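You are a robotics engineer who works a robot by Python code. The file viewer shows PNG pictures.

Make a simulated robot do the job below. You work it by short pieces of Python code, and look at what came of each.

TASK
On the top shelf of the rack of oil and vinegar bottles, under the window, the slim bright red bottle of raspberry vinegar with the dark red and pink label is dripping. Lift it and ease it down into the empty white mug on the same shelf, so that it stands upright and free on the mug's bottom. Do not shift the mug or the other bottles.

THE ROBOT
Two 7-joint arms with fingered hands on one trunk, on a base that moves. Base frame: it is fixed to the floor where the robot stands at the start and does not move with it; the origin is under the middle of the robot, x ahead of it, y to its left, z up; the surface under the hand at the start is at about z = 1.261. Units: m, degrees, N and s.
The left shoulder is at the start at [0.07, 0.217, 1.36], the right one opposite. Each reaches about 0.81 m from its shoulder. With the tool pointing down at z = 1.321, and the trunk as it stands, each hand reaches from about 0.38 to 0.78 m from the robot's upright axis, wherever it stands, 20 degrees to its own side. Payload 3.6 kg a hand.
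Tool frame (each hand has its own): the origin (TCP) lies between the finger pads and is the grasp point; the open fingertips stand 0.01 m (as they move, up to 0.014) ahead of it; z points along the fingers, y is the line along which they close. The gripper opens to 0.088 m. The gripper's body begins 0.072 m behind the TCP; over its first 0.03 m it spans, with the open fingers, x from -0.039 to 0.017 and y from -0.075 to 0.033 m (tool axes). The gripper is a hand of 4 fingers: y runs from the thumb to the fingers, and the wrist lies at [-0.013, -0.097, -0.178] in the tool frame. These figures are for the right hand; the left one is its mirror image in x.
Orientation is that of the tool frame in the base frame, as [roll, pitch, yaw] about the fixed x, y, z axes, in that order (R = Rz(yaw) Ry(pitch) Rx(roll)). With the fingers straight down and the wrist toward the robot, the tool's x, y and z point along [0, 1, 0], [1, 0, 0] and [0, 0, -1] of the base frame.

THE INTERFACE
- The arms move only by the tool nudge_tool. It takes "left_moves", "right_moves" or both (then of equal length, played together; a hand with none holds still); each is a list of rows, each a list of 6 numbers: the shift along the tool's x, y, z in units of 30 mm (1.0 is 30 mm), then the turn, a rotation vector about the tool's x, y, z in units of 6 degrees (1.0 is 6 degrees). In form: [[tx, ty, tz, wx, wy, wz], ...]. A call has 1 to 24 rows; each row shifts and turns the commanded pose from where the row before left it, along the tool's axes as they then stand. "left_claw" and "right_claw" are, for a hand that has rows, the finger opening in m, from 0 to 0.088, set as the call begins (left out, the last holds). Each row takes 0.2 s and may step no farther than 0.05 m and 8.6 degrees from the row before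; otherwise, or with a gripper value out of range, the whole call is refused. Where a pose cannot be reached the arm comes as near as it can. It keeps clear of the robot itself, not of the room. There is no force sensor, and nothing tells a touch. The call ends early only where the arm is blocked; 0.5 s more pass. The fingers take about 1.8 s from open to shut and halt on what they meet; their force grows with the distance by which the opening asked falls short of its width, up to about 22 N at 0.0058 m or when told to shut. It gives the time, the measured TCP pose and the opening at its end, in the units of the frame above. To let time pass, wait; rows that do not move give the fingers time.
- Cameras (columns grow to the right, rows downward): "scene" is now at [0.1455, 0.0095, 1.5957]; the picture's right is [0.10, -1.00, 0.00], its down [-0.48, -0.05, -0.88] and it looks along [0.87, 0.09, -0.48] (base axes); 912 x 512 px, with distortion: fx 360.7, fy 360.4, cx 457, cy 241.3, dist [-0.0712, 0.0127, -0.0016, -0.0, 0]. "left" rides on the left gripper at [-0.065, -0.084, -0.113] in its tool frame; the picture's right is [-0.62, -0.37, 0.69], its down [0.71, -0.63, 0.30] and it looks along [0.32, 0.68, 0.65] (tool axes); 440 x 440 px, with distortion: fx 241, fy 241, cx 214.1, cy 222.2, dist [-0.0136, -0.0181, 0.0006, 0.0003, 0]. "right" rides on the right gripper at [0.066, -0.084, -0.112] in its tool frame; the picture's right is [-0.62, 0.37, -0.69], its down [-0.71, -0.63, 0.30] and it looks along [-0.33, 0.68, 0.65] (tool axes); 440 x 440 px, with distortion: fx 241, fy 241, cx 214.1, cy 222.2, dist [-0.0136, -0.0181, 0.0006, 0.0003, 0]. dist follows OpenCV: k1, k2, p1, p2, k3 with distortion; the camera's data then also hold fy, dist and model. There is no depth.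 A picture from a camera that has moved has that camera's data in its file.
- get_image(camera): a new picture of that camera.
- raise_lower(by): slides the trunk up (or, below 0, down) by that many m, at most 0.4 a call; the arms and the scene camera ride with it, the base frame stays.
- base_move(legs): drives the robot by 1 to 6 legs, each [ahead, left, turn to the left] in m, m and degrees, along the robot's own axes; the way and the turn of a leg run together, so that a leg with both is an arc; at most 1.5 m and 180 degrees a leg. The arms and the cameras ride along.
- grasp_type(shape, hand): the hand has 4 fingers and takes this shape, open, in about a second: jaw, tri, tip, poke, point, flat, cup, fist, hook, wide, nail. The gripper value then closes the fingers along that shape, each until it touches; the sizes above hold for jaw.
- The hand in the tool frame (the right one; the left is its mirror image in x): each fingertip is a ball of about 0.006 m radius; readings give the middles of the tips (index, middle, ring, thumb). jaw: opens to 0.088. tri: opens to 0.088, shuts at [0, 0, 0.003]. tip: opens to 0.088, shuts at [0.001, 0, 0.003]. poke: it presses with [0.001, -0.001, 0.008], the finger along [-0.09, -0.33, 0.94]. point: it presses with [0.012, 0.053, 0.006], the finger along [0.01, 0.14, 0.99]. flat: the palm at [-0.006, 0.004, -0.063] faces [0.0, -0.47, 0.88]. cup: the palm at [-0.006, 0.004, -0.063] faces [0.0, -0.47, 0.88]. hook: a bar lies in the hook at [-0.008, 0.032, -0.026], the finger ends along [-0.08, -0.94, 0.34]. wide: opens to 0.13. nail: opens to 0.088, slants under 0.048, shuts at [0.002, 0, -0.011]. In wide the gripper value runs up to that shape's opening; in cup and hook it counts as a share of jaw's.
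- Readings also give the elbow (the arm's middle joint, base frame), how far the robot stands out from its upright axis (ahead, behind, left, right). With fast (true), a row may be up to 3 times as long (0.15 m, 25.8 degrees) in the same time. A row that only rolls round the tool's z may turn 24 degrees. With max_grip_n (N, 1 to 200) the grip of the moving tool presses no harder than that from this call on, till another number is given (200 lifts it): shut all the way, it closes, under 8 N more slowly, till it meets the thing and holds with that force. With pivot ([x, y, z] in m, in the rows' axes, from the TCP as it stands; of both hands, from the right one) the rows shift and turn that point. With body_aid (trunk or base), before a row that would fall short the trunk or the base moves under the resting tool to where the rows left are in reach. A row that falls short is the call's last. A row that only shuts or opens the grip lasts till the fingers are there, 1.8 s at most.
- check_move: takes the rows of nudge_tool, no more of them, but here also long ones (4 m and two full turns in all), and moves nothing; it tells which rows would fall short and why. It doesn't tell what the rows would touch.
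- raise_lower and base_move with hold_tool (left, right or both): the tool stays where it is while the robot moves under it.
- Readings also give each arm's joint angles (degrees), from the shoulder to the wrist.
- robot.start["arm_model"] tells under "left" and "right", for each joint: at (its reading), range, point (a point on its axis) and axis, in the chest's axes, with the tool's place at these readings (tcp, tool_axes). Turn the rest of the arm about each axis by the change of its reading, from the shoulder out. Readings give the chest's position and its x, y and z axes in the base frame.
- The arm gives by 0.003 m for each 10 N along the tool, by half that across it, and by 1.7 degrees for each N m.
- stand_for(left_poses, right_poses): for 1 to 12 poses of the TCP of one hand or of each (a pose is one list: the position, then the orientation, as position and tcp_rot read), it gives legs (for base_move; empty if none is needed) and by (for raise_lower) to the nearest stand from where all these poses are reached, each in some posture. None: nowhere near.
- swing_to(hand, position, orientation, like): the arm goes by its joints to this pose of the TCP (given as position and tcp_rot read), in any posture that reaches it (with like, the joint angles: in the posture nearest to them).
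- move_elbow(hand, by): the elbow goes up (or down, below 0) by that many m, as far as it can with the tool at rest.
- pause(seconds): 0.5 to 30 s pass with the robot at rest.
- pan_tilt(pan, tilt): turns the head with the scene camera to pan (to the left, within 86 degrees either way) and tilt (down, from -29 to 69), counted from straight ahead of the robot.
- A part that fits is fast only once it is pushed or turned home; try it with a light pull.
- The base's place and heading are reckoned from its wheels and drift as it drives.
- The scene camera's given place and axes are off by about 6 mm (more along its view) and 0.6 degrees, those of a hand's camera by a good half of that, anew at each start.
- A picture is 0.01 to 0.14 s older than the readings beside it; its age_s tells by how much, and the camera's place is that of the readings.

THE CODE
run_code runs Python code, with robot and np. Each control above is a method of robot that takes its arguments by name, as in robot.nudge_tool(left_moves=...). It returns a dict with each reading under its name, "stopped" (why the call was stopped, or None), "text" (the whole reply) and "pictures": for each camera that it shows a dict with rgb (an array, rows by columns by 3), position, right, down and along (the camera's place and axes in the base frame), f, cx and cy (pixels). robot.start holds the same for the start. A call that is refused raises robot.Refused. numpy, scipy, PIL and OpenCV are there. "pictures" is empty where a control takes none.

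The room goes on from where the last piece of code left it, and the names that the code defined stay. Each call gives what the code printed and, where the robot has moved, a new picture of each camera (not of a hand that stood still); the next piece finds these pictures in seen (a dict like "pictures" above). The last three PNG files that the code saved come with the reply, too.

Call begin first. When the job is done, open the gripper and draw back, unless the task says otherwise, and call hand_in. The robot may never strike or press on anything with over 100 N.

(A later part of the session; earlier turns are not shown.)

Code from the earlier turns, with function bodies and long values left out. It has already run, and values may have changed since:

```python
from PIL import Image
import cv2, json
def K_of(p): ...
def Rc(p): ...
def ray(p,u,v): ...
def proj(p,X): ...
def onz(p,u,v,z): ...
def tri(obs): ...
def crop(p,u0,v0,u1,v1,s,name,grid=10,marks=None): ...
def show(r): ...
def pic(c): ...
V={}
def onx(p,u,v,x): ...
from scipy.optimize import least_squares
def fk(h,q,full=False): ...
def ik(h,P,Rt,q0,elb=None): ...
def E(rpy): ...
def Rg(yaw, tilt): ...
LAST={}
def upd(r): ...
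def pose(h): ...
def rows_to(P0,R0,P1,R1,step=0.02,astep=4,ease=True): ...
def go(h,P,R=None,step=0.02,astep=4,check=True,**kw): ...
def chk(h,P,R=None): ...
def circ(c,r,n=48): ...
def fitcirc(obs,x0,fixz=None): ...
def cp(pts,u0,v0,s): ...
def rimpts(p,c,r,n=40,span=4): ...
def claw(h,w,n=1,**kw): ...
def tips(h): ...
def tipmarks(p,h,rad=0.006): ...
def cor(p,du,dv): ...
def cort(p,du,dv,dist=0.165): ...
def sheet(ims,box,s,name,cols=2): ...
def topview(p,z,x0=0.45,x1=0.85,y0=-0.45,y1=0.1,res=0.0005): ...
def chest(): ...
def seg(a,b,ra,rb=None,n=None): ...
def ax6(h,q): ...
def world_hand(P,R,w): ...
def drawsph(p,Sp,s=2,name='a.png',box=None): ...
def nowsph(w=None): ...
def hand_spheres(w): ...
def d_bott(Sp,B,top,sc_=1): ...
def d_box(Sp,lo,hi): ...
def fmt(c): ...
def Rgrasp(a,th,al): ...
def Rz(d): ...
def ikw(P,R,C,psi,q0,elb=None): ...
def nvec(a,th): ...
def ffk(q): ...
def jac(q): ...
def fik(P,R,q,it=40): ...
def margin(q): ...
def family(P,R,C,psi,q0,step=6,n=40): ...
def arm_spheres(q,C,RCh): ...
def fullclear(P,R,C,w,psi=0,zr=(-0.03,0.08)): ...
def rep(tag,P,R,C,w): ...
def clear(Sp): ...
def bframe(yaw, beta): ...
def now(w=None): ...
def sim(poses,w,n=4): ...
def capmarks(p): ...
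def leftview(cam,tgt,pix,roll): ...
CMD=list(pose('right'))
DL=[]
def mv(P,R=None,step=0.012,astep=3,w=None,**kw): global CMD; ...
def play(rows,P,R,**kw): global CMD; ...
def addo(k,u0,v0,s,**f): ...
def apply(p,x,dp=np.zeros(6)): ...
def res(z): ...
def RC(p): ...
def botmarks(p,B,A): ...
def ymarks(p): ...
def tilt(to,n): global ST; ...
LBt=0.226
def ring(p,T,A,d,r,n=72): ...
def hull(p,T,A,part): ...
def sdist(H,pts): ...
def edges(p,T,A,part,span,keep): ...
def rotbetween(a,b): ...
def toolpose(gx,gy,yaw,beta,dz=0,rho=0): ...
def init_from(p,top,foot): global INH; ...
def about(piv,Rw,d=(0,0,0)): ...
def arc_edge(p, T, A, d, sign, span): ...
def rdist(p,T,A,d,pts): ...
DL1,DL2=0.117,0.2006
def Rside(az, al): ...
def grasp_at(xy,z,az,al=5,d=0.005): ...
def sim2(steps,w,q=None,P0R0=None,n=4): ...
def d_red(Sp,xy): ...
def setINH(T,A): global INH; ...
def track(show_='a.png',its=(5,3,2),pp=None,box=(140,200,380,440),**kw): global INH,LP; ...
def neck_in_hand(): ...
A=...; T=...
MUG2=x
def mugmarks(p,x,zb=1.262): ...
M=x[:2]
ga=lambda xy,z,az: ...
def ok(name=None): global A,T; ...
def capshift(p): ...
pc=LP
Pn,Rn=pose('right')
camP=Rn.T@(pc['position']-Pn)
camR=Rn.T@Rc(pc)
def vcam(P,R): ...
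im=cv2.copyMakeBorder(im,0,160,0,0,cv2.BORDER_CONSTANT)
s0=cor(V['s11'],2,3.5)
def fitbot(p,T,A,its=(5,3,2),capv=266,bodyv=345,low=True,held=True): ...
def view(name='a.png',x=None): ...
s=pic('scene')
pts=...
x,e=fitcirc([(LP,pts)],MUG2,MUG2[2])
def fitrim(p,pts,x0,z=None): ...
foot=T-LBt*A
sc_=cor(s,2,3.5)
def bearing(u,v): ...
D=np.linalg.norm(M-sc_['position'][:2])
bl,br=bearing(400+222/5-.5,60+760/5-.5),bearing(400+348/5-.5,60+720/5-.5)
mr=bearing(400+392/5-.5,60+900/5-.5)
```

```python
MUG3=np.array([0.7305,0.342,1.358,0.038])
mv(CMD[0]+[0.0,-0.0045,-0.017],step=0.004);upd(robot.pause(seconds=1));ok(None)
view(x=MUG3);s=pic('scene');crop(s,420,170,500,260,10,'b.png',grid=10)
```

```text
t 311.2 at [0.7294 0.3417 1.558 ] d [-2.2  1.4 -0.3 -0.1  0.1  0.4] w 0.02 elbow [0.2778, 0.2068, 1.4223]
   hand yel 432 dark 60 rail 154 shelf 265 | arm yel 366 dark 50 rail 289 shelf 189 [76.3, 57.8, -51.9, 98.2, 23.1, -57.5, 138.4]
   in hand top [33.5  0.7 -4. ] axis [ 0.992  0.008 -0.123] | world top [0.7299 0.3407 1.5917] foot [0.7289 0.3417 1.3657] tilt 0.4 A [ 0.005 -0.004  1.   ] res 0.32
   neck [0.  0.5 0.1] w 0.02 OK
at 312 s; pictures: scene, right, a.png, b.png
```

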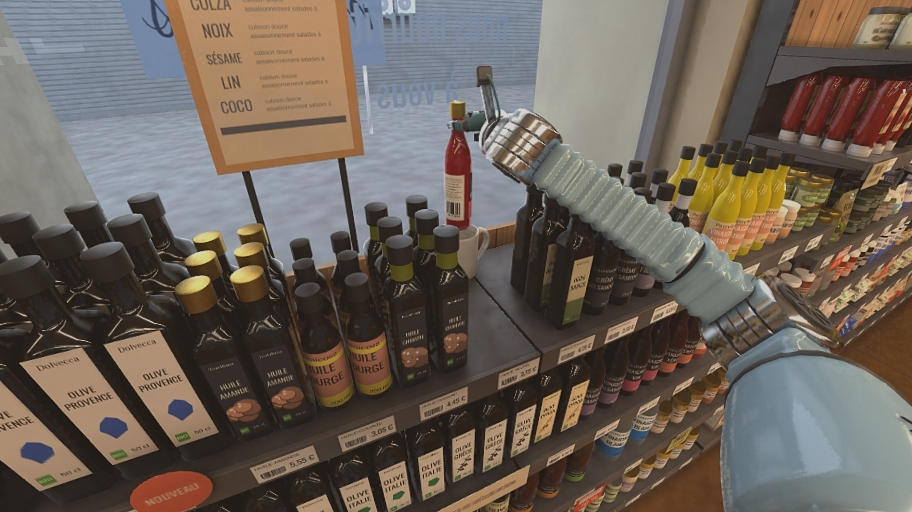

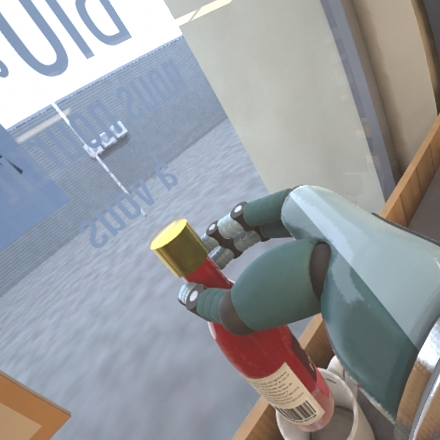

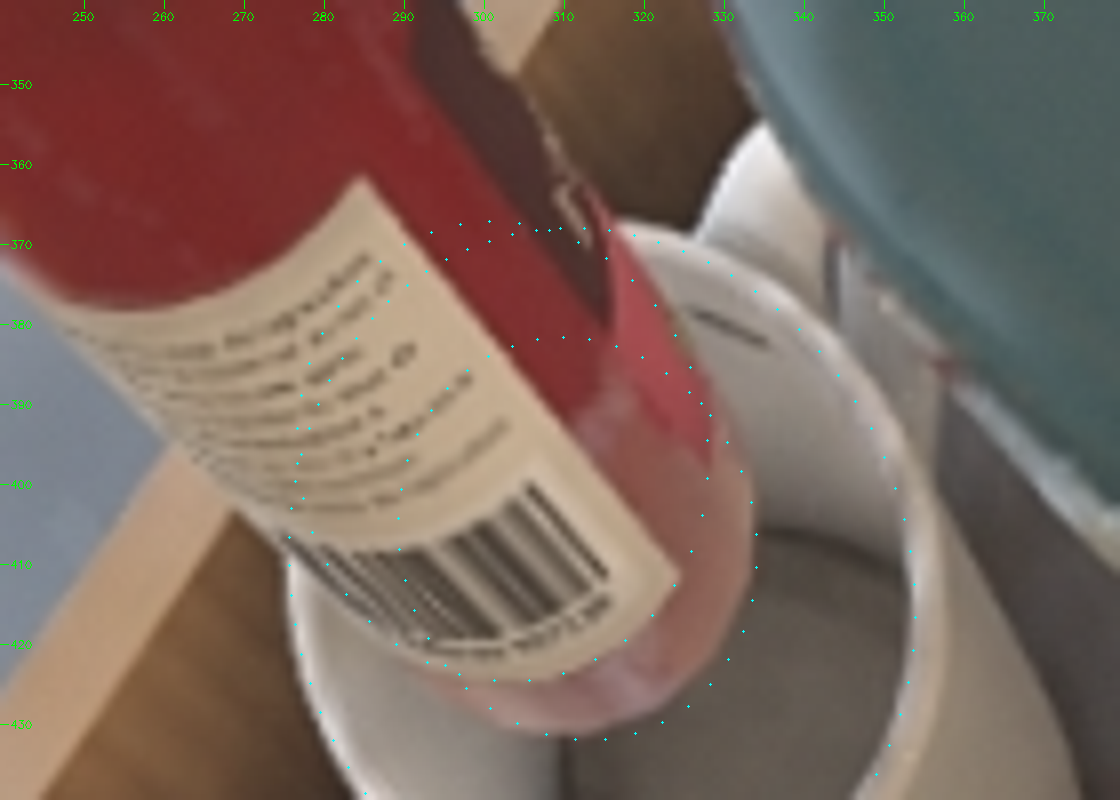

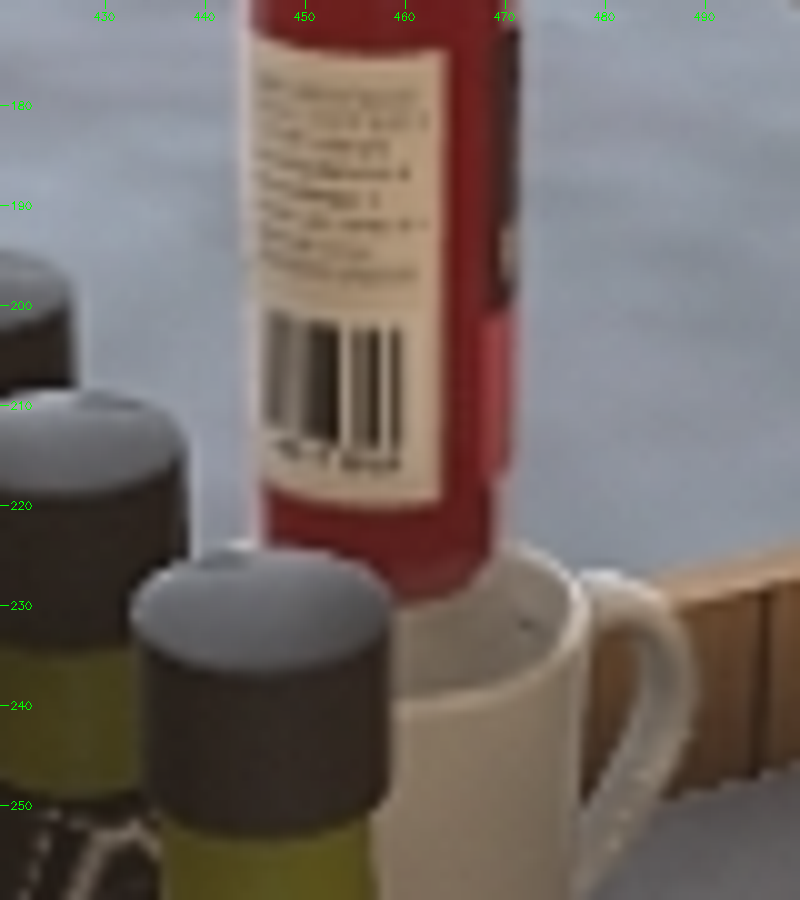

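```python
mv(CMD[0]+[0.0015,0,-0.03],step=0.004);ok(None,);view('a.png',MUG3)
foot=T-LBt*A
if np.linalg.norm(foot[:2]-MUG3[:2])<0.006:
    mv(CMD[0]+[0,0,-0.05],step=0.005);T,A=track(None,its=(4,3,2),low=False)
    crop(LP,200,300,400,440,6,'b.png',marks=np.vstack([proj(LP,circ(MUG3[:3],MUG3[3],72)),ring(LP,T,A,DL1,0.0238,40)]))
s=pic('scene');crop(s,400,110,560,300,5,'c.png',grid=20);print(LAST['right_fingertips'])
```

```text
t 314.7 at [0.7299 0.3408 1.5274] d [-3.2  0.5 -0.9 -0.2  0.1  0.3] w 0.0199 elbow [0.2675, 0.2013, 1.4141]
   hand yel 429 dark 36 rail 155 shelf 234 | arm yel 365 dark 38 rail 288 shelf 178 [71.6, 59.3, -51.9, 100.0, 19.3, -55.3, 142.2]
   in hand top [32.9  0.4 -1.2] axis [ 0.992  0.002 -0.124] | world top [0.7327 0.3417 1.5602] foot [0.7325 0.3416 1.3342] tilt 0.1 A [0.001 0.    1.   ] res 0.36
   neck [0.  0.4 2.9] w 0.0199 OK
t 317.7 at [0.7307 0.3409 1.4774] d [-2.4  0.6 -0.9 -0.1  0.   0.3] w 0.0199 elbow [0.2583, 0.1982, 1.3998]
   hand yel 423 dark 25 rail 154 shelf 184 | arm yel 363 dark 32 rail 289 shelf 154 [65.7, 61.1, -53.5, 101.9, 12.6, -52.3, 149.4]
   in hand top [33.2  1.4  0.2] axis [ 0.996  0.015 -0.092] | world top [0.7352 0.3415 1.5103] foot [0.7273 0.3411 1.2844] tilt 2.0 A [0.035 0.002 0.999] res 0.57
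[[0.0068, 0.016, 0.0027], [-0.0083, 0.015, 0.0035], [-0.0207, -0.0025, -0.0549], [-0.0011, -0.0161, 0.0016]]
at 318 s; pictures: scene, right, a.png, b.png, c.png
```

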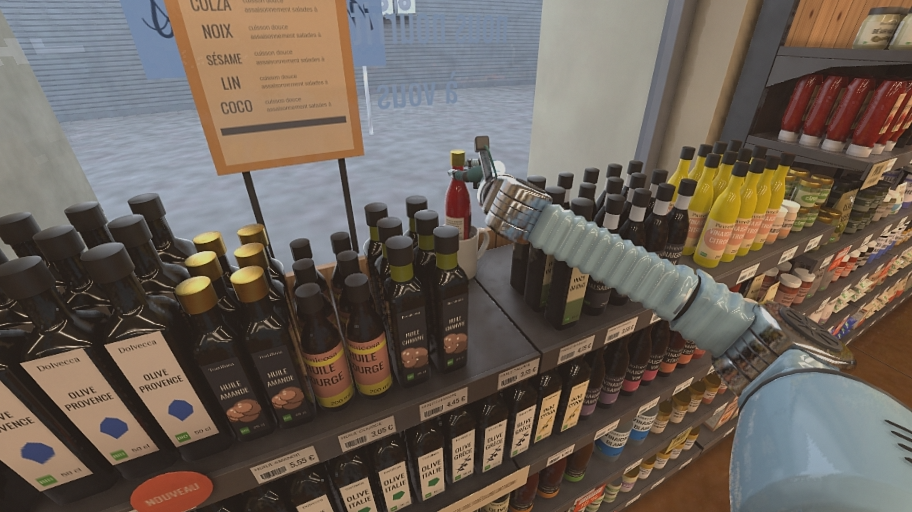

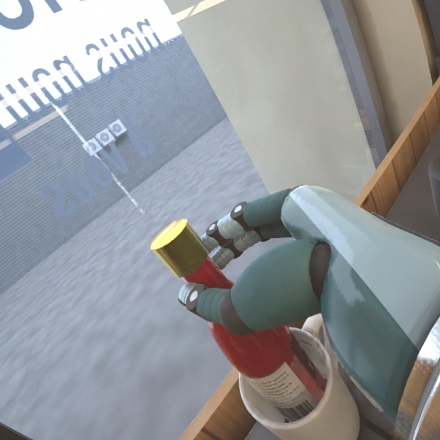

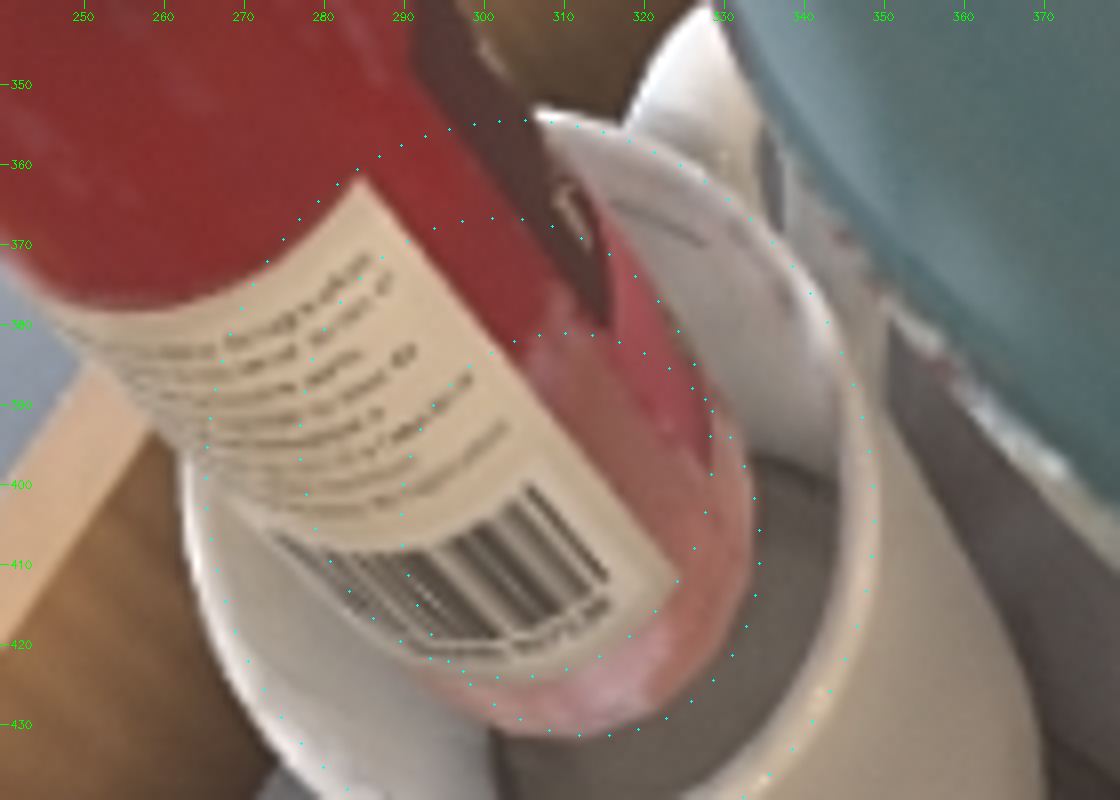

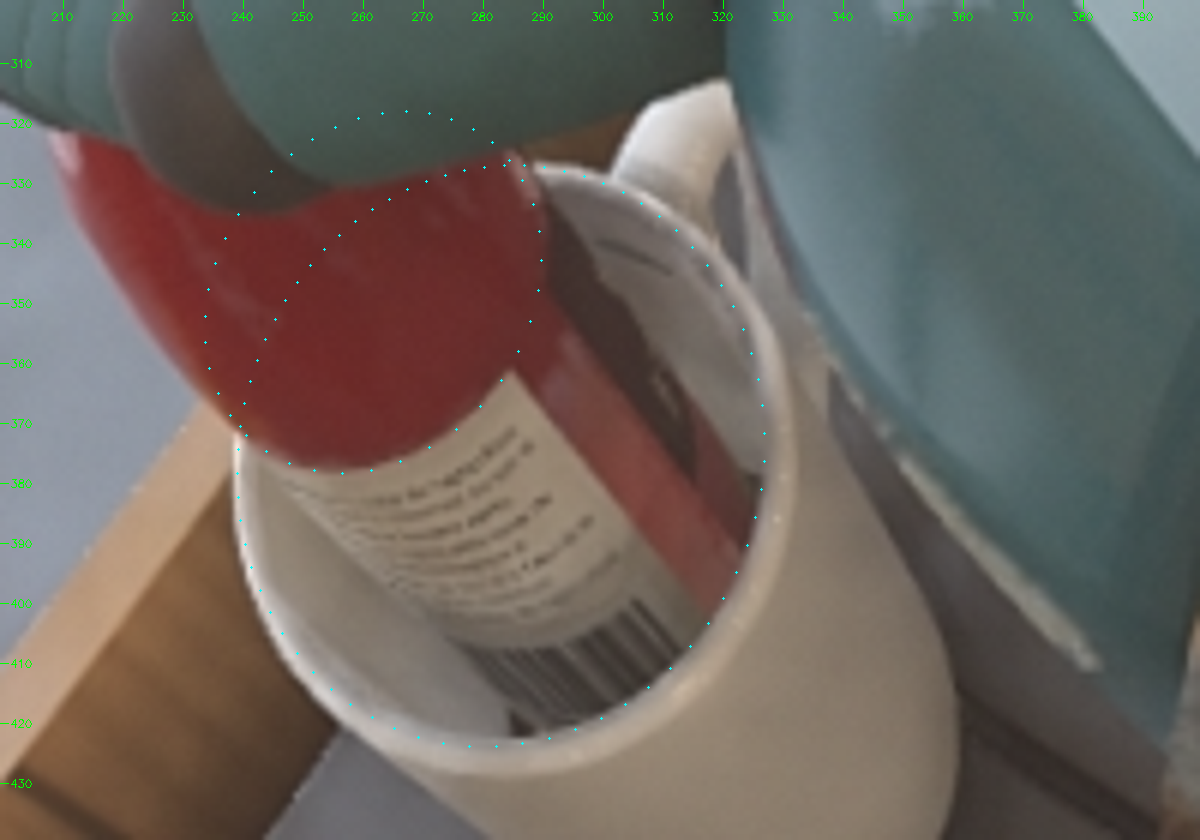

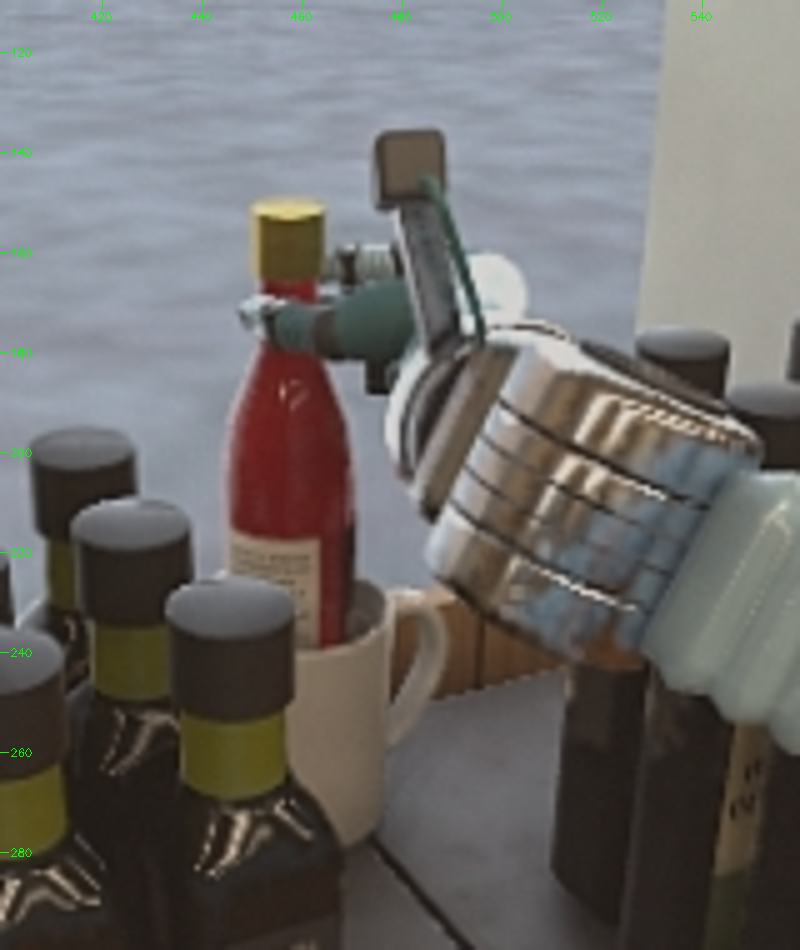

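```python
def shift(a,b,box):
    u0,v0,u1,v1=box;g=lambda im:cv2.GaussianBlur(im.astype(np.float32).mean(2),(0,0),0.8)
    t=g(a)[v0:v1,u0:u1];w=np.array([[1,0,u0],[0,1,v0]],np.float32)
    try: _,w=cv2.findTransformECC(t,g(b),w,cv2.MOTION_TRANSLATION,(3,100,1e-5),None,1)
    except Exception: return np.array([np.nan,np.nan])
    return (w[:,2]-[u0,v0]).round(2)
prev=pic('right')['rgb'];first=prev;zprev=LAST['right_position'][2]
for i,dz in enumerate([0.004,0.003]+[0.002]*8):
    mv(CMD[0]-[0,0,dz],step=0.002);cur=pic('right')['rgb']
    sm=shift(prev,cur,(288,316,316,345)) if False else shift(prev,cur,(290,385,335,432));sb=shift(first,cur,(262,352,292,385));z=LAST['right_position'][2]
    print('   step',dz,'sank %.1f'%((zprev-z)*1e3),'mug shift/mm',(sm/dz/1e3).round(2),'label',sb);prev=cur
    if i>0 and np.linalg.norm(sm)/dz/1e3<0.55*ref_: print('contact');break
    if i==0: ref_=np.linalg.norm(sm)/dz/1e3
    zprev=z
T,A=track(None,its=(4,3,2),low=False)
crop(LP,200,300,400,440,6,'a.png',marks=np.vstack([proj(LP,circ(MUG3[:3],MUG3[3],72)),ring(LP,T,A,DL1,0.0238,40)]))
```

```text
t 319.1 at [0.7306 0.3419 1.4731] d [-2.5  1.6 -1.2 -0.2  0.1  0.3] w 0.0199 elbow [0.2545, 0.1967, 1.3974]
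   hand yel 423 dark 25 rail 153 shelf 180 | arm yel 363 dark 32 rail 289 shelf 151 [65.0, 61.2, -53.4, 102.1, 12.0, -52.2, 149.9]
   step 0.004 sank 4.3 mug shift/mm [-0.5  -0.81] label [1.12 0.61]
t 319.9 at [0.7299 0.3408 1.4683] d [-3.2  0.5 -3.  -0.2  0.1  0.3] w 0.0199 elbow [0.2545, 0.1996, 1.3985]
   hand yel 421 dark 24 rail 155 shelf 175 | arm yel 364 dark 33 rail 290 shelf 149 [64.4, 61.4, -53.4, 102.4, 11.4, -52.0, 150.5]
   step 0.003 sank 4.8 mug shift/mm [-0.98 -0.93] label [0.44 0.04]
t 320.5 at [0.7306 0.3404 1.4671] d [-2.5  0.1 -2.2 -0.2  0.1  0.3] w 0.0199 elbow [0.2545, 0.1996, 1.3985]
   hand yel 421 dark 24 rail 154 shelf 174 | arm yel 363 dark 32 rail 289 shelf 149 [64.3, 61.4, -53.4, 102.3, 11.2, -51.9, 150.6]
   step 0.002 sank 1.2 mug shift/mm [-0.08 -0.04] label [0.99 0.4 ]
contact
   in hand top [33.5  2.6  1.1] axis [ 0.996  0.033 -0.083] | world top [0.7364 0.3403 1.5002] foot [0.7248 0.3425 1.2745] tilt 3.0 A [ 0.051 -0.01   0.999] res 0.43
at 321 s; pictures: scene, right, a.png
```

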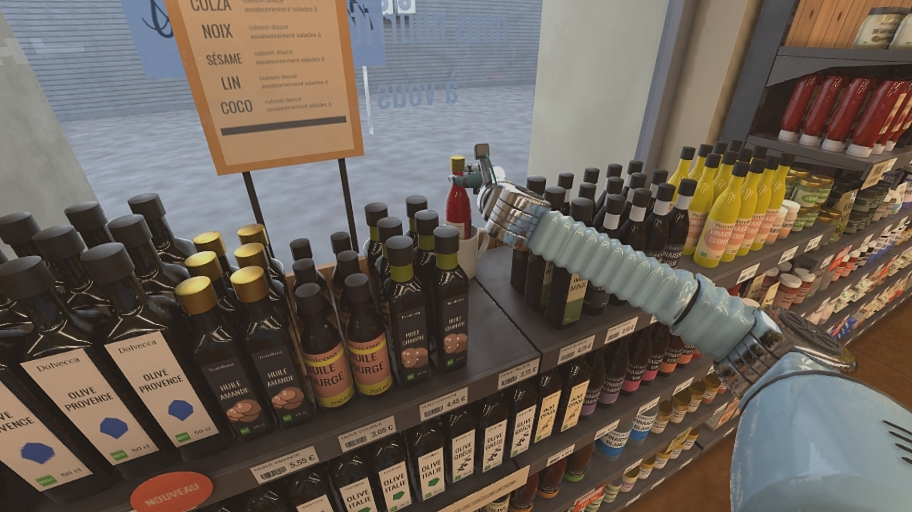

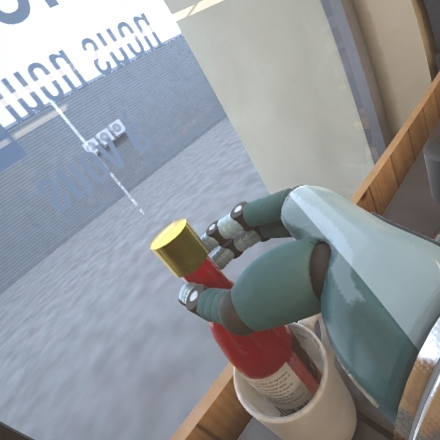

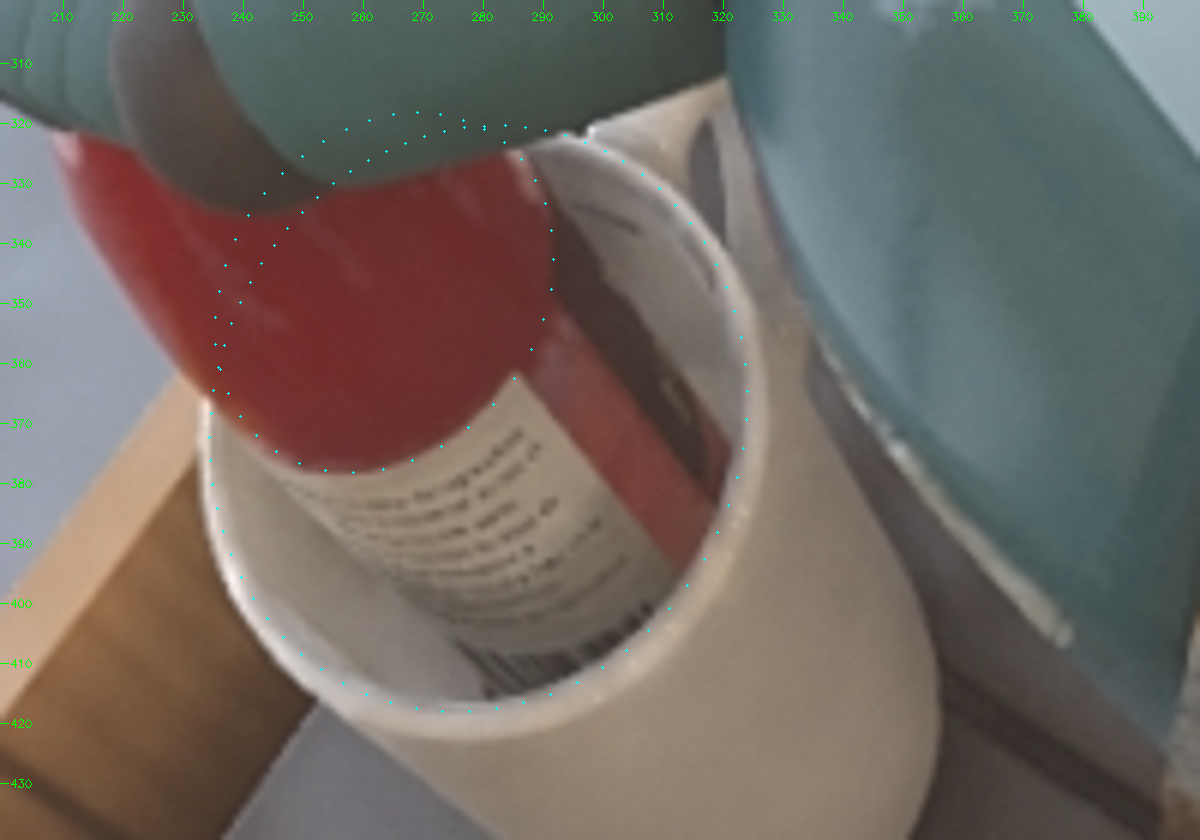

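```python
first=prev=pic('right')['rgb'];z0=CMD[0][2];cum=np.zeros(2);log=[]
for i in range(7):
    mv(CMD[0]-[0,0,0.002],step=0.002);cur=pic('right')['rgb']
    sm=shift(prev,cur,(300,380,345,435));cum+=sm;sb=shift(first,cur,(262,352,292,385));sc2=shift(first,cur,(160,240,205,282));prev=cur
    log.append(np.linalg.norm(sm));print('   asked %.0f'%((z0-CMD[0][2])*1e3),'mug shift',sm,'cum %.1f'%np.linalg.norm(cum),'label',sb,'cap',sc2)
    if len(log)>1 and log[-1]+log[-2]<1.7 and DL[-1][2]>0.5: print('contact');break
T,A=track(None,its=(4,3,2),low=False)
crop(LP,200,290,400,440,6,'a.png',marks=np.vstack([proj(LP,circ(MUG3[:3],MUG3[3],72)),ring(LP,T,A,DL1,0.0238,40)]))
```

```text
t 321.2 at [0.729  0.3408 1.4656] d [-4.1  0.5 -1.7 -0.3 -0.   0.3] w 0.0202 elbow [0.2577, 0.1979, 1.3955]
   hand yel 421 dark 24 rail 155 shelf 172 | arm yel 363 dark 33 rail 288 shelf 147 [63.8, 61.6, -53.4, 102.5, 10.8, -51.7, 151.0]
   asked 2 mug shift [-1.99 -2.04] cum 2.8 label [0.11 1.37] cap [-0.62 -0.8 ]
t 321.8 at [0.7305 0.3411 1.4646] d [-2.6  0.8 -0.7 -0.2  0.1  0.3] w 0.0203 elbow [0.2555, 0.1941, 1.395]
   hand yel 421 dark 25 rail 154 shelf 172 | arm yel 364 dark 33 rail 286 shelf 146 [63.7, 61.3, -53.4, 102.3, 10.5, -51.7, 151.2]
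   asked 4 mug shift [ 0.87 -1.5 ] cum 3.7 label [-1.51  4.46] cap [-1.01 -2.37]
t 322.7 at [0.7295 0.3416 1.4613] d [-3.6  1.3 -2.  -0.2  0.1  0.3] w 0.0201 elbow [0.2559, 0.1964, 1.3923]
   hand yel 421 dark 26 rail 154 shelf 168 | arm yel 364 dark 33 rail 286 shelf 145 [63.3, 61.6, -53.4, 102.6, 10.2, -51.6, 151.5]
   asked 6 mug shift [-1.83 -1.83] cum 6.1 label [0.82 1.41] cap [-0.69 -0.14]
t 323.3 at [0.7299 0.3401 1.4585] d [-3.2 -0.2 -2.8 -0.2  0.1  0.3] w 0.0201 elbow [0.2556, 0.1953, 1.3922]
   hand yel 419 dark 25 rail 151 shelf 165 | arm yel 364 dark 32 rail 285 shelf 143 [62.9, 61.7, -53.3, 102.6, 9.9, -51.3, 151.9]
   asked 8 mug shift [-2.33 -1.41] cum 8.6 label [-0.47  1.63] cap [-0.45 -0.29]
t 324.0 at [0.7289 0.3418 1.4599] d [-4.2  1.5  0.6 -0.3 -0.   0.1] w 0.0201 elbow [0.2544, 0.1938, 1.3921]
   hand yel 421 dark 26 rail 153 shelf 167 | arm yel 364 dark 33 rail 285 shelf 143 [62.8, 61.6, -53.3, 102.6, 9.7, -51.4, 151.9]
   asked 10 mug shift [ 0.89 -0.58] cum 8.6 label [0.44 0.93] cap [-0.68 -0.17]
t 324.8 at [0.7295 0.3415 1.458 ] d [-3.6  1.2  0.7 -0.3 -0.2  0.2] w 0.0201 elbow [0.2544, 0.1938, 1.3921]
   hand yel 420 dark 26 rail 151 shelf 164 | arm yel 365 dark 34 rail 284 shelf 142 [62.5, 61.6, -53.3, 102.6, 9.2, -51.2, 152.2]
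   asked 12 mug shift [-1.52 -1.42] cum 10.6 label [-0.7   0.61] cap [-1.23 -0.99]
t 325.5 at [0.7272 0.3404 1.4569] d [-5.9  0.1  1.6 -0.4 -0.2  0.2] w 0.0201 elbow [0.2548, 0.195, 1.3931]
   hand yel 419 dark 24 rail 151 shelf 163 | arm yel 366 dark 35 rail 284 shelf 141 [62.3, 61.6, -53.2, 102.6, 8.9, -51.1, 152.4]
   asked 14 mug shift [-1.45 -1.04] cum 12.3 label [-1.49  0.16] cap [-1.98 -1.85]
   in hand top [35.4  1.6  2.4] axis [ 0.996  0.033 -0.088] | world top [0.7338 0.342  1.4917] foot [0.7245 0.3439 1.2659] tilt 2.4 A [ 0.041 -0.008  0.999] res 0.33
at 325 s; pictures: scene, right, a.png
```

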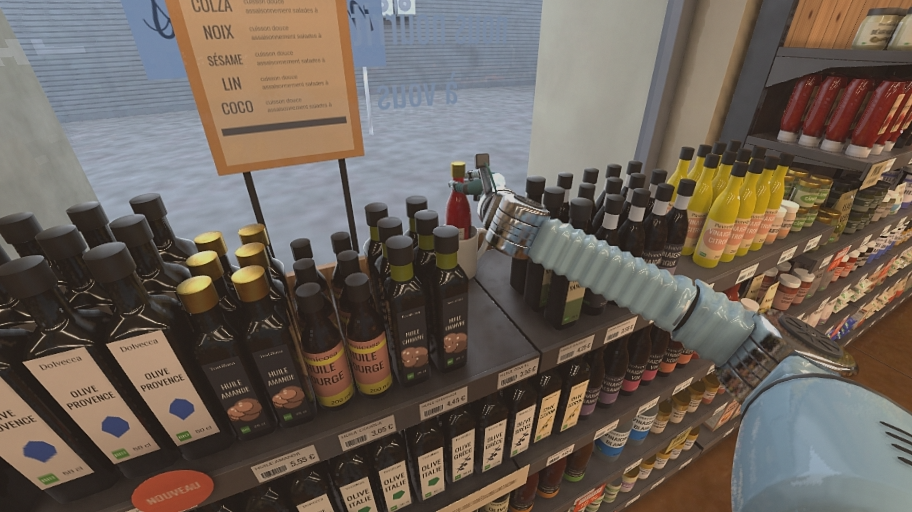

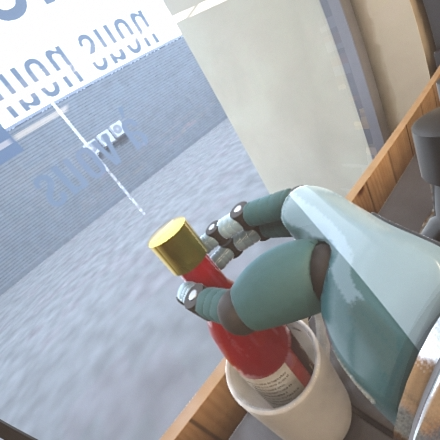

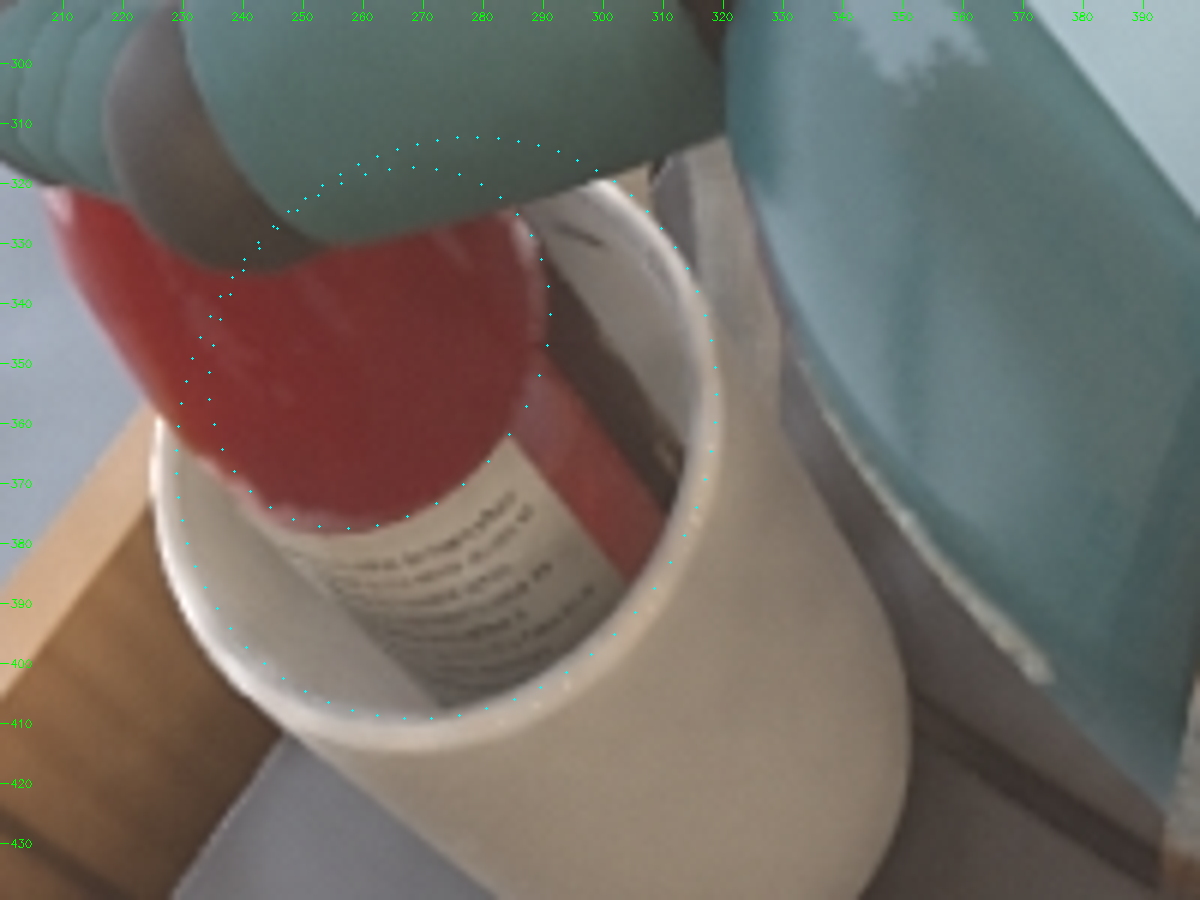

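```python
import inspect
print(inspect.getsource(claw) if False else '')
try:
    print(CMD[0]); print(pose('right'))
except Exception as e: print(e)
V['pre_r']=pic('right'); V['pre_s']=pic('scene')
claw('right',0.025,3)
V['rel1_r']=pic('right')
print(pose('right'))
```

```text
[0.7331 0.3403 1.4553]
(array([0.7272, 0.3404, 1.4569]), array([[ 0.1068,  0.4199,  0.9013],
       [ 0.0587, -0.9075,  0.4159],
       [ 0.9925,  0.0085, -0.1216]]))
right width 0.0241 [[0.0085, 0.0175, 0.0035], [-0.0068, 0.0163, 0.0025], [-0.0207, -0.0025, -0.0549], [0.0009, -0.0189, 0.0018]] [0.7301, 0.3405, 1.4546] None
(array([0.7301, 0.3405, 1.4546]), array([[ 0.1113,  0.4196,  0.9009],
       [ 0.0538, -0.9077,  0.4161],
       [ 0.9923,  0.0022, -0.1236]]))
at 327 s; pictures: scene, right
```

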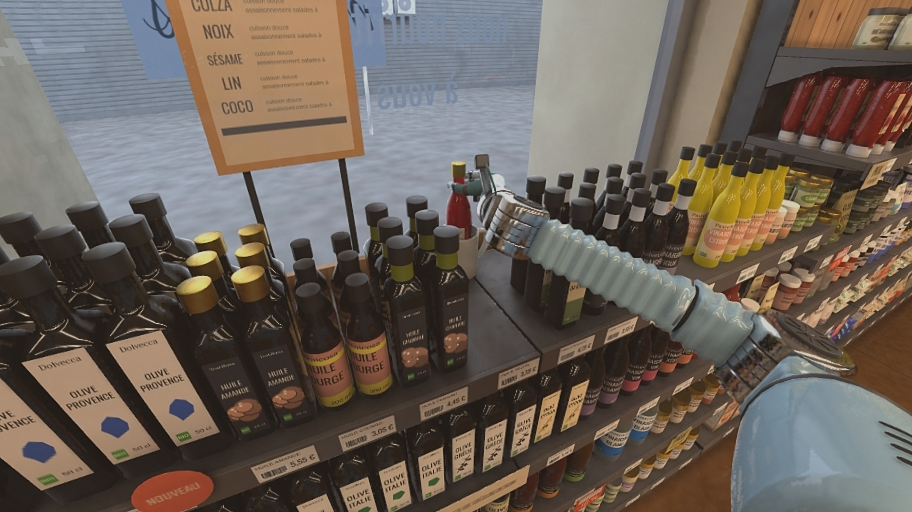

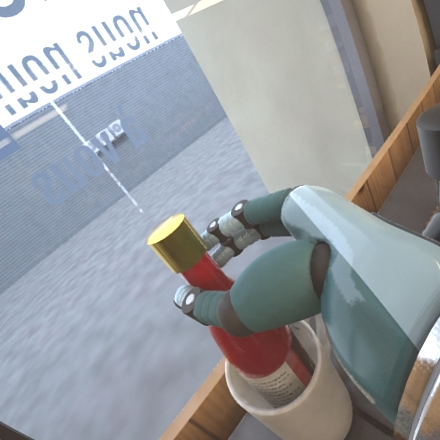

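```python
claw('right',0.034,3)
upd(robot.pause(seconds=1.0))
V['rel2_r']=pic('right')
claw('right',0.046,3)
upd(robot.pause(seconds=1.0))
V['rel3_r']=pic('right'); V['rel3_s']=pic('scene')
from PIL import Image
ims=[V[k]['rgb'][180:440,110:370] for k in ['pre_r','rel1_r','rel2_r','rel3_r']]
top=np.hstack(ims[:2]); bot=np.hstack(ims[2:])
Image.fromarray(np.vstack([top,bot])).resize((1040,1040),Image.LANCZOS).save('rel.png')
```

```text
right width 0.0344 [[0.0074, 0.0221, 0.0032], [-0.0072, 0.0235, 0.0028], [-0.0206, -0.0064, -0.0472], [-0.0007, -0.025, 0.0032]] [0.7305, 0.3403, 1.4545] None
right width 0.0445 [[0.0087, 0.0293, 0.0027], [-0.0068, 0.029, 0.0027], [-0.0206, -0.0064, -0.0472], [0.0, -0.0284, 0.0024]] [0.7304, 0.3403, 1.4545] None
at 332 s; pictures: scene, right, rel.png
```

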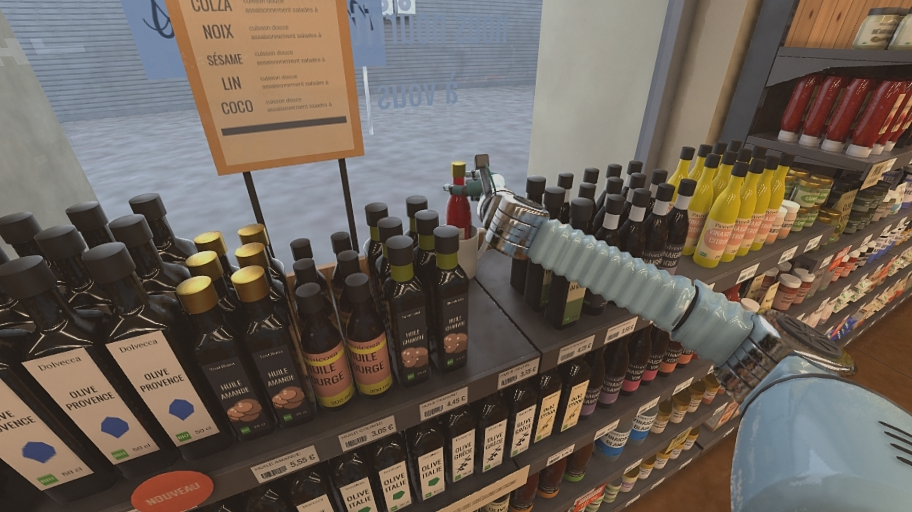

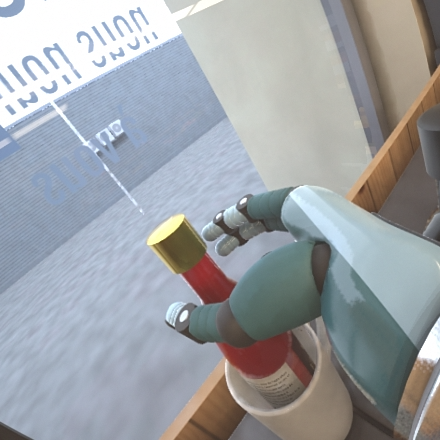

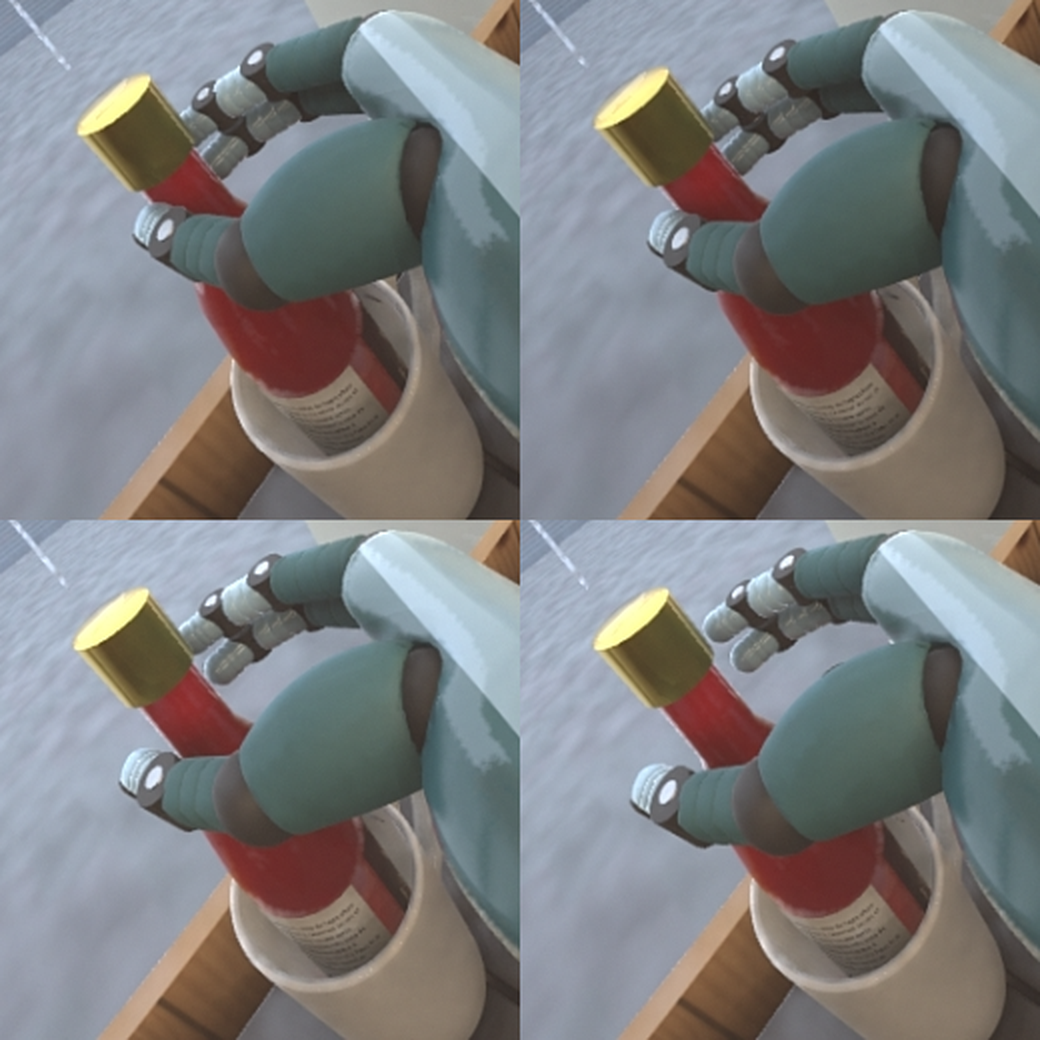

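```python
P0,R0=CMD[0].copy(),CMD[1].copy()
path=[(P0,R0),(P0-0.02*R0[:,2]+[0,0,0.003],R0),(P0-0.02*R0[:,2]+[0,0,0.04],R0),(P0-0.02*R0[:,2]+[0,0,0.08],R0),(P0-0.02*R0[:,2]+[0,0,0.12],R0)]
print(sim(path,0.046))
print(LAST['text'] if 'text' in LAST else LAST.keys())
```

```text
[0.733 0.34  1.455] e0 hand yel 419 dark 26 rail 144 shelf 162 | arm yel 365 dark 32 rail 279 shelf 138 [ 62.  61. -53. 102.   9. -51. 152.] elb [0.257 0.198 1.39 ]
[0.715 0.332 1.461] e0 hand yel 411 dark 10 rail 147 shelf 163 | arm yel 364 dark 33 rail 283 shelf 141 [ 62.  65. -52. 106.  11. -52. 153.] elb [0.24  0.187 1.397]
[0.715 0.332 1.498] e0 hand yel 412 dark 9 rail 165 shelf 177 | arm yel 364 dark 35 rail 302 shelf 156 [ 66.  64. -51. 105.  16. -54. 148.] elb [0.248 0.189 1.406]
[0.715 0.332 1.538] e0 hand yel 419 dark 12 rail 166 shelf 214 | arm yel 364 dark 37 rail 305 shelf 177 [ 71.  62. -50. 103.  22. -56. 142.] elb [0.258 0.194 1.416]
[0.715 0.332 1.578] e0 hand yel 421 dark 43 rail 166 shelf 254 | arm yel 364 dark 49 rail 304 shelf 193 [ 77.  60. -49. 100.  26. -59. 136.] elb [0.27  0.201 1.428]
None
time_s: 331.5
left_position: [0.382, 0.9744, 1.6012]
left_tcp_rot: [-164.7, -0.1, -10.1]
left_grip_width: 0.0876
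left_shape: jaw
left_fingertips: [[-0.0052, 0.0491, 0.0016], [0.0091, 0.0506, 0.0034], [0.0224, 0.05, 0.001], [-0.0009, -0.0501, 0.0009]]
left_joint angles: [-0.3, 125.3, 34.7, 85.6, 152.7, -115.0, -70.7]
left_elbow: [0.1382, 1.0811, 1.6183]
right_position: [0.7304, 0.3404, 1.4546]
right_tcp_rot: [179.0, -82.9, 25.8]
right_grip_width: 0.0445
right_shape: tri
right_fingertips: [[0.0087, 0.0293, 0.0027], [-0.0068, 0.029, 0.0027], [-0.0206, -0.0064, -0.0472], [0.0, -0.0284, 0.0024]]
right_joint angles: [62.2, 61.5, -53.3, 102.2, 9.0, -50.9, 152.4]
right_elbow: [0.2529, 0.1956, 1.3927]
trunk travel left (down, up): [-0.933, 0.007]
robot x, y, heading: [0.0411, 0.6466, -0.2]
stands out: [0.714, 0.34, 0.507, 0.524]
chest position: [0.0429, 0.647, 1.4465]
chest axes: [[1.0, -0.0049, 0.0], [0.0049, 1.0, 0.0], [0.0, 0.0, 1.0]]
head pan, tilt: [-25.1, 30.0]
at 332 s; pictures: none, as the robot has not moved
```

```python
path=[(P0+[0,0,dz],R0) for dz in (0,0.02,0.04,0.06,0.09,0.12,0.15)]
sim(path,0.046)
sim(path[:4],0.054)
try:
    print(track('trk_free',low=False,held=False))
except Exception as e:
    print('err',e)
```

```text
[0.733 0.34  1.455] e0 hand yel 419 dark 26 rail 144 shelf 162 | arm yel 365 dark 32 rail 279 shelf 138 [ 62.  61. -53. 102.   9. -51. 152.] elb [0.257 0.198 1.39 ]
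[0.733 0.34  1.475] e0 hand yel 420 dark 26 rail 148 shelf 167 | arm yel 364 dark 31 rail 281 shelf 141 [ 65.  60. -53. 101.  12. -52. 149.] elb [0.261 0.199 1.396]
[0.733 0.34  1.495] e0 hand yel 423 dark 26 rail 148 shelf 187 | arm yel 364 dark 31 rail 286 shelf 153 [ 67.  60. -52. 101.  15. -53. 147.] elb [0.265 0.201 1.402]
[0.733 0.34  1.515] e0 hand yel 427 dark 26 rail 148 shelf 207 | arm yel 364 dark 32 rail 285 shelf 164 [ 70.  59. -52. 100.  17. -55. 144.] elb [0.269 0.203 1.408]
[0.733 0.34  1.545] e0 hand yel 428 dark 34 rail 148 shelf 229 | arm yel 364 dark 35 rail 285 shelf 174 [ 74.  58. -51.  98.  21. -56. 140.] elb [0.277 0.207 1.417]
[0.733 0.34  1.575] e0 hand yel 431 dark 56 rail 148 shelf 259 | arm yel 365 dark 43 rail 284 shelf 183 [ 78.  56. -51.  96.  24. -58. 136.] elb [0.286 0.212 1.427]
[0.733 0.34  1.605] e0 hand yel 435 dark 82 rail 148 shelf 289 | arm yel 367 dark 54 rail 284 shelf 190 [ 82.  54. -50.  93.  27. -60. 132.] elb [0.295 0.219 1.439]
[0.733 0.34  1.455] e0 hand yel 419 dark 26 rail 144 shelf 162 | arm yel 365 dark 32 rail 279 shelf 138 [ 62.  61. -53. 102.   9. -51. 152.] elb [0.257 0.198 1.39 ]
[0.733 0.34  1.475] e0 hand yel 420 dark 26 rail 146 shelf 167 | arm yel 364 dark 31 rail 281 shelf 141 [ 65.  60. -53. 101.  12. -52. 149.] elb [0.261 0.199 1.396]
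[0.733 0.34  1.495] e0 hand yel 423 dark 26 rail 146 shelf 187 | arm yel 364 dark 31 rail 286 shelf 153 [ 67.  60. -52. 101.  15. -53. 147.] elb [0.265 0.201 1.402]
[0.733 0.34  1.515] e0 hand yel 427 dark 26 rail 146 shelf 207 | arm yel 364 dark 32 rail 285 shelf 164 [ 70.  59. -52. 100.  17. -55. 144.] elb [0.269 0.203 1.408]
err unknown file extension:
at 332 s; pictures: none, as the robot has not moved
```

```python
claw('right',0.054,3)
mv(P0+[0,0,0.025],step=0.005)
V['up1_r']=pic('right')
mv(P0+[0,0,0.07],step=0.007)
V['up2_r']=pic('right')
Image.fromarray(np.hstack([V['up1_r']['rgb'],V['up2_r']['rgb']])).resize((1320,660),Image.LANCZOS).save('up.png')
```

```text
right width 0.0528 [[0.008, 0.0319, 0.0036], [-0.0071, 0.0331, 0.0033], [-0.0206, -0.0064, -0.0472], [0.0004, -0.0334, 0.0031]] [0.7304, 0.3403, 1.4546] None
t 334.8 at [0.7299 0.3409 1.4793] d [-3.2  0.6 -1.  -0.1  0.1  0.2] w 0.0528 elbow [0.2598, 0.1958, 1.4023]
   hand yel 423 dark 24 rail 148 shelf 186 | arm yel 363 dark 32 rail 288 shelf 157 [67.3, 61.4, -54.9, 101.7, 13.1, -52.3, 149.7]
t 337.0 at [0.7313 0.3413 1.5243] d [-1.8  1.  -1.  -0.2  0.   0.2] w 0.0528 elbow [0.2699, 0.2037, 1.4107]
   hand yel 429 dark 35 rail 147 shelf 231 | arm yel 364 dark 36 rail 287 shelf 177 [72.0, 59.2, -52.7, 99.8, 19.0, -55.1, 142.9]
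at 337 s; pictures: scene, right, up.png
```

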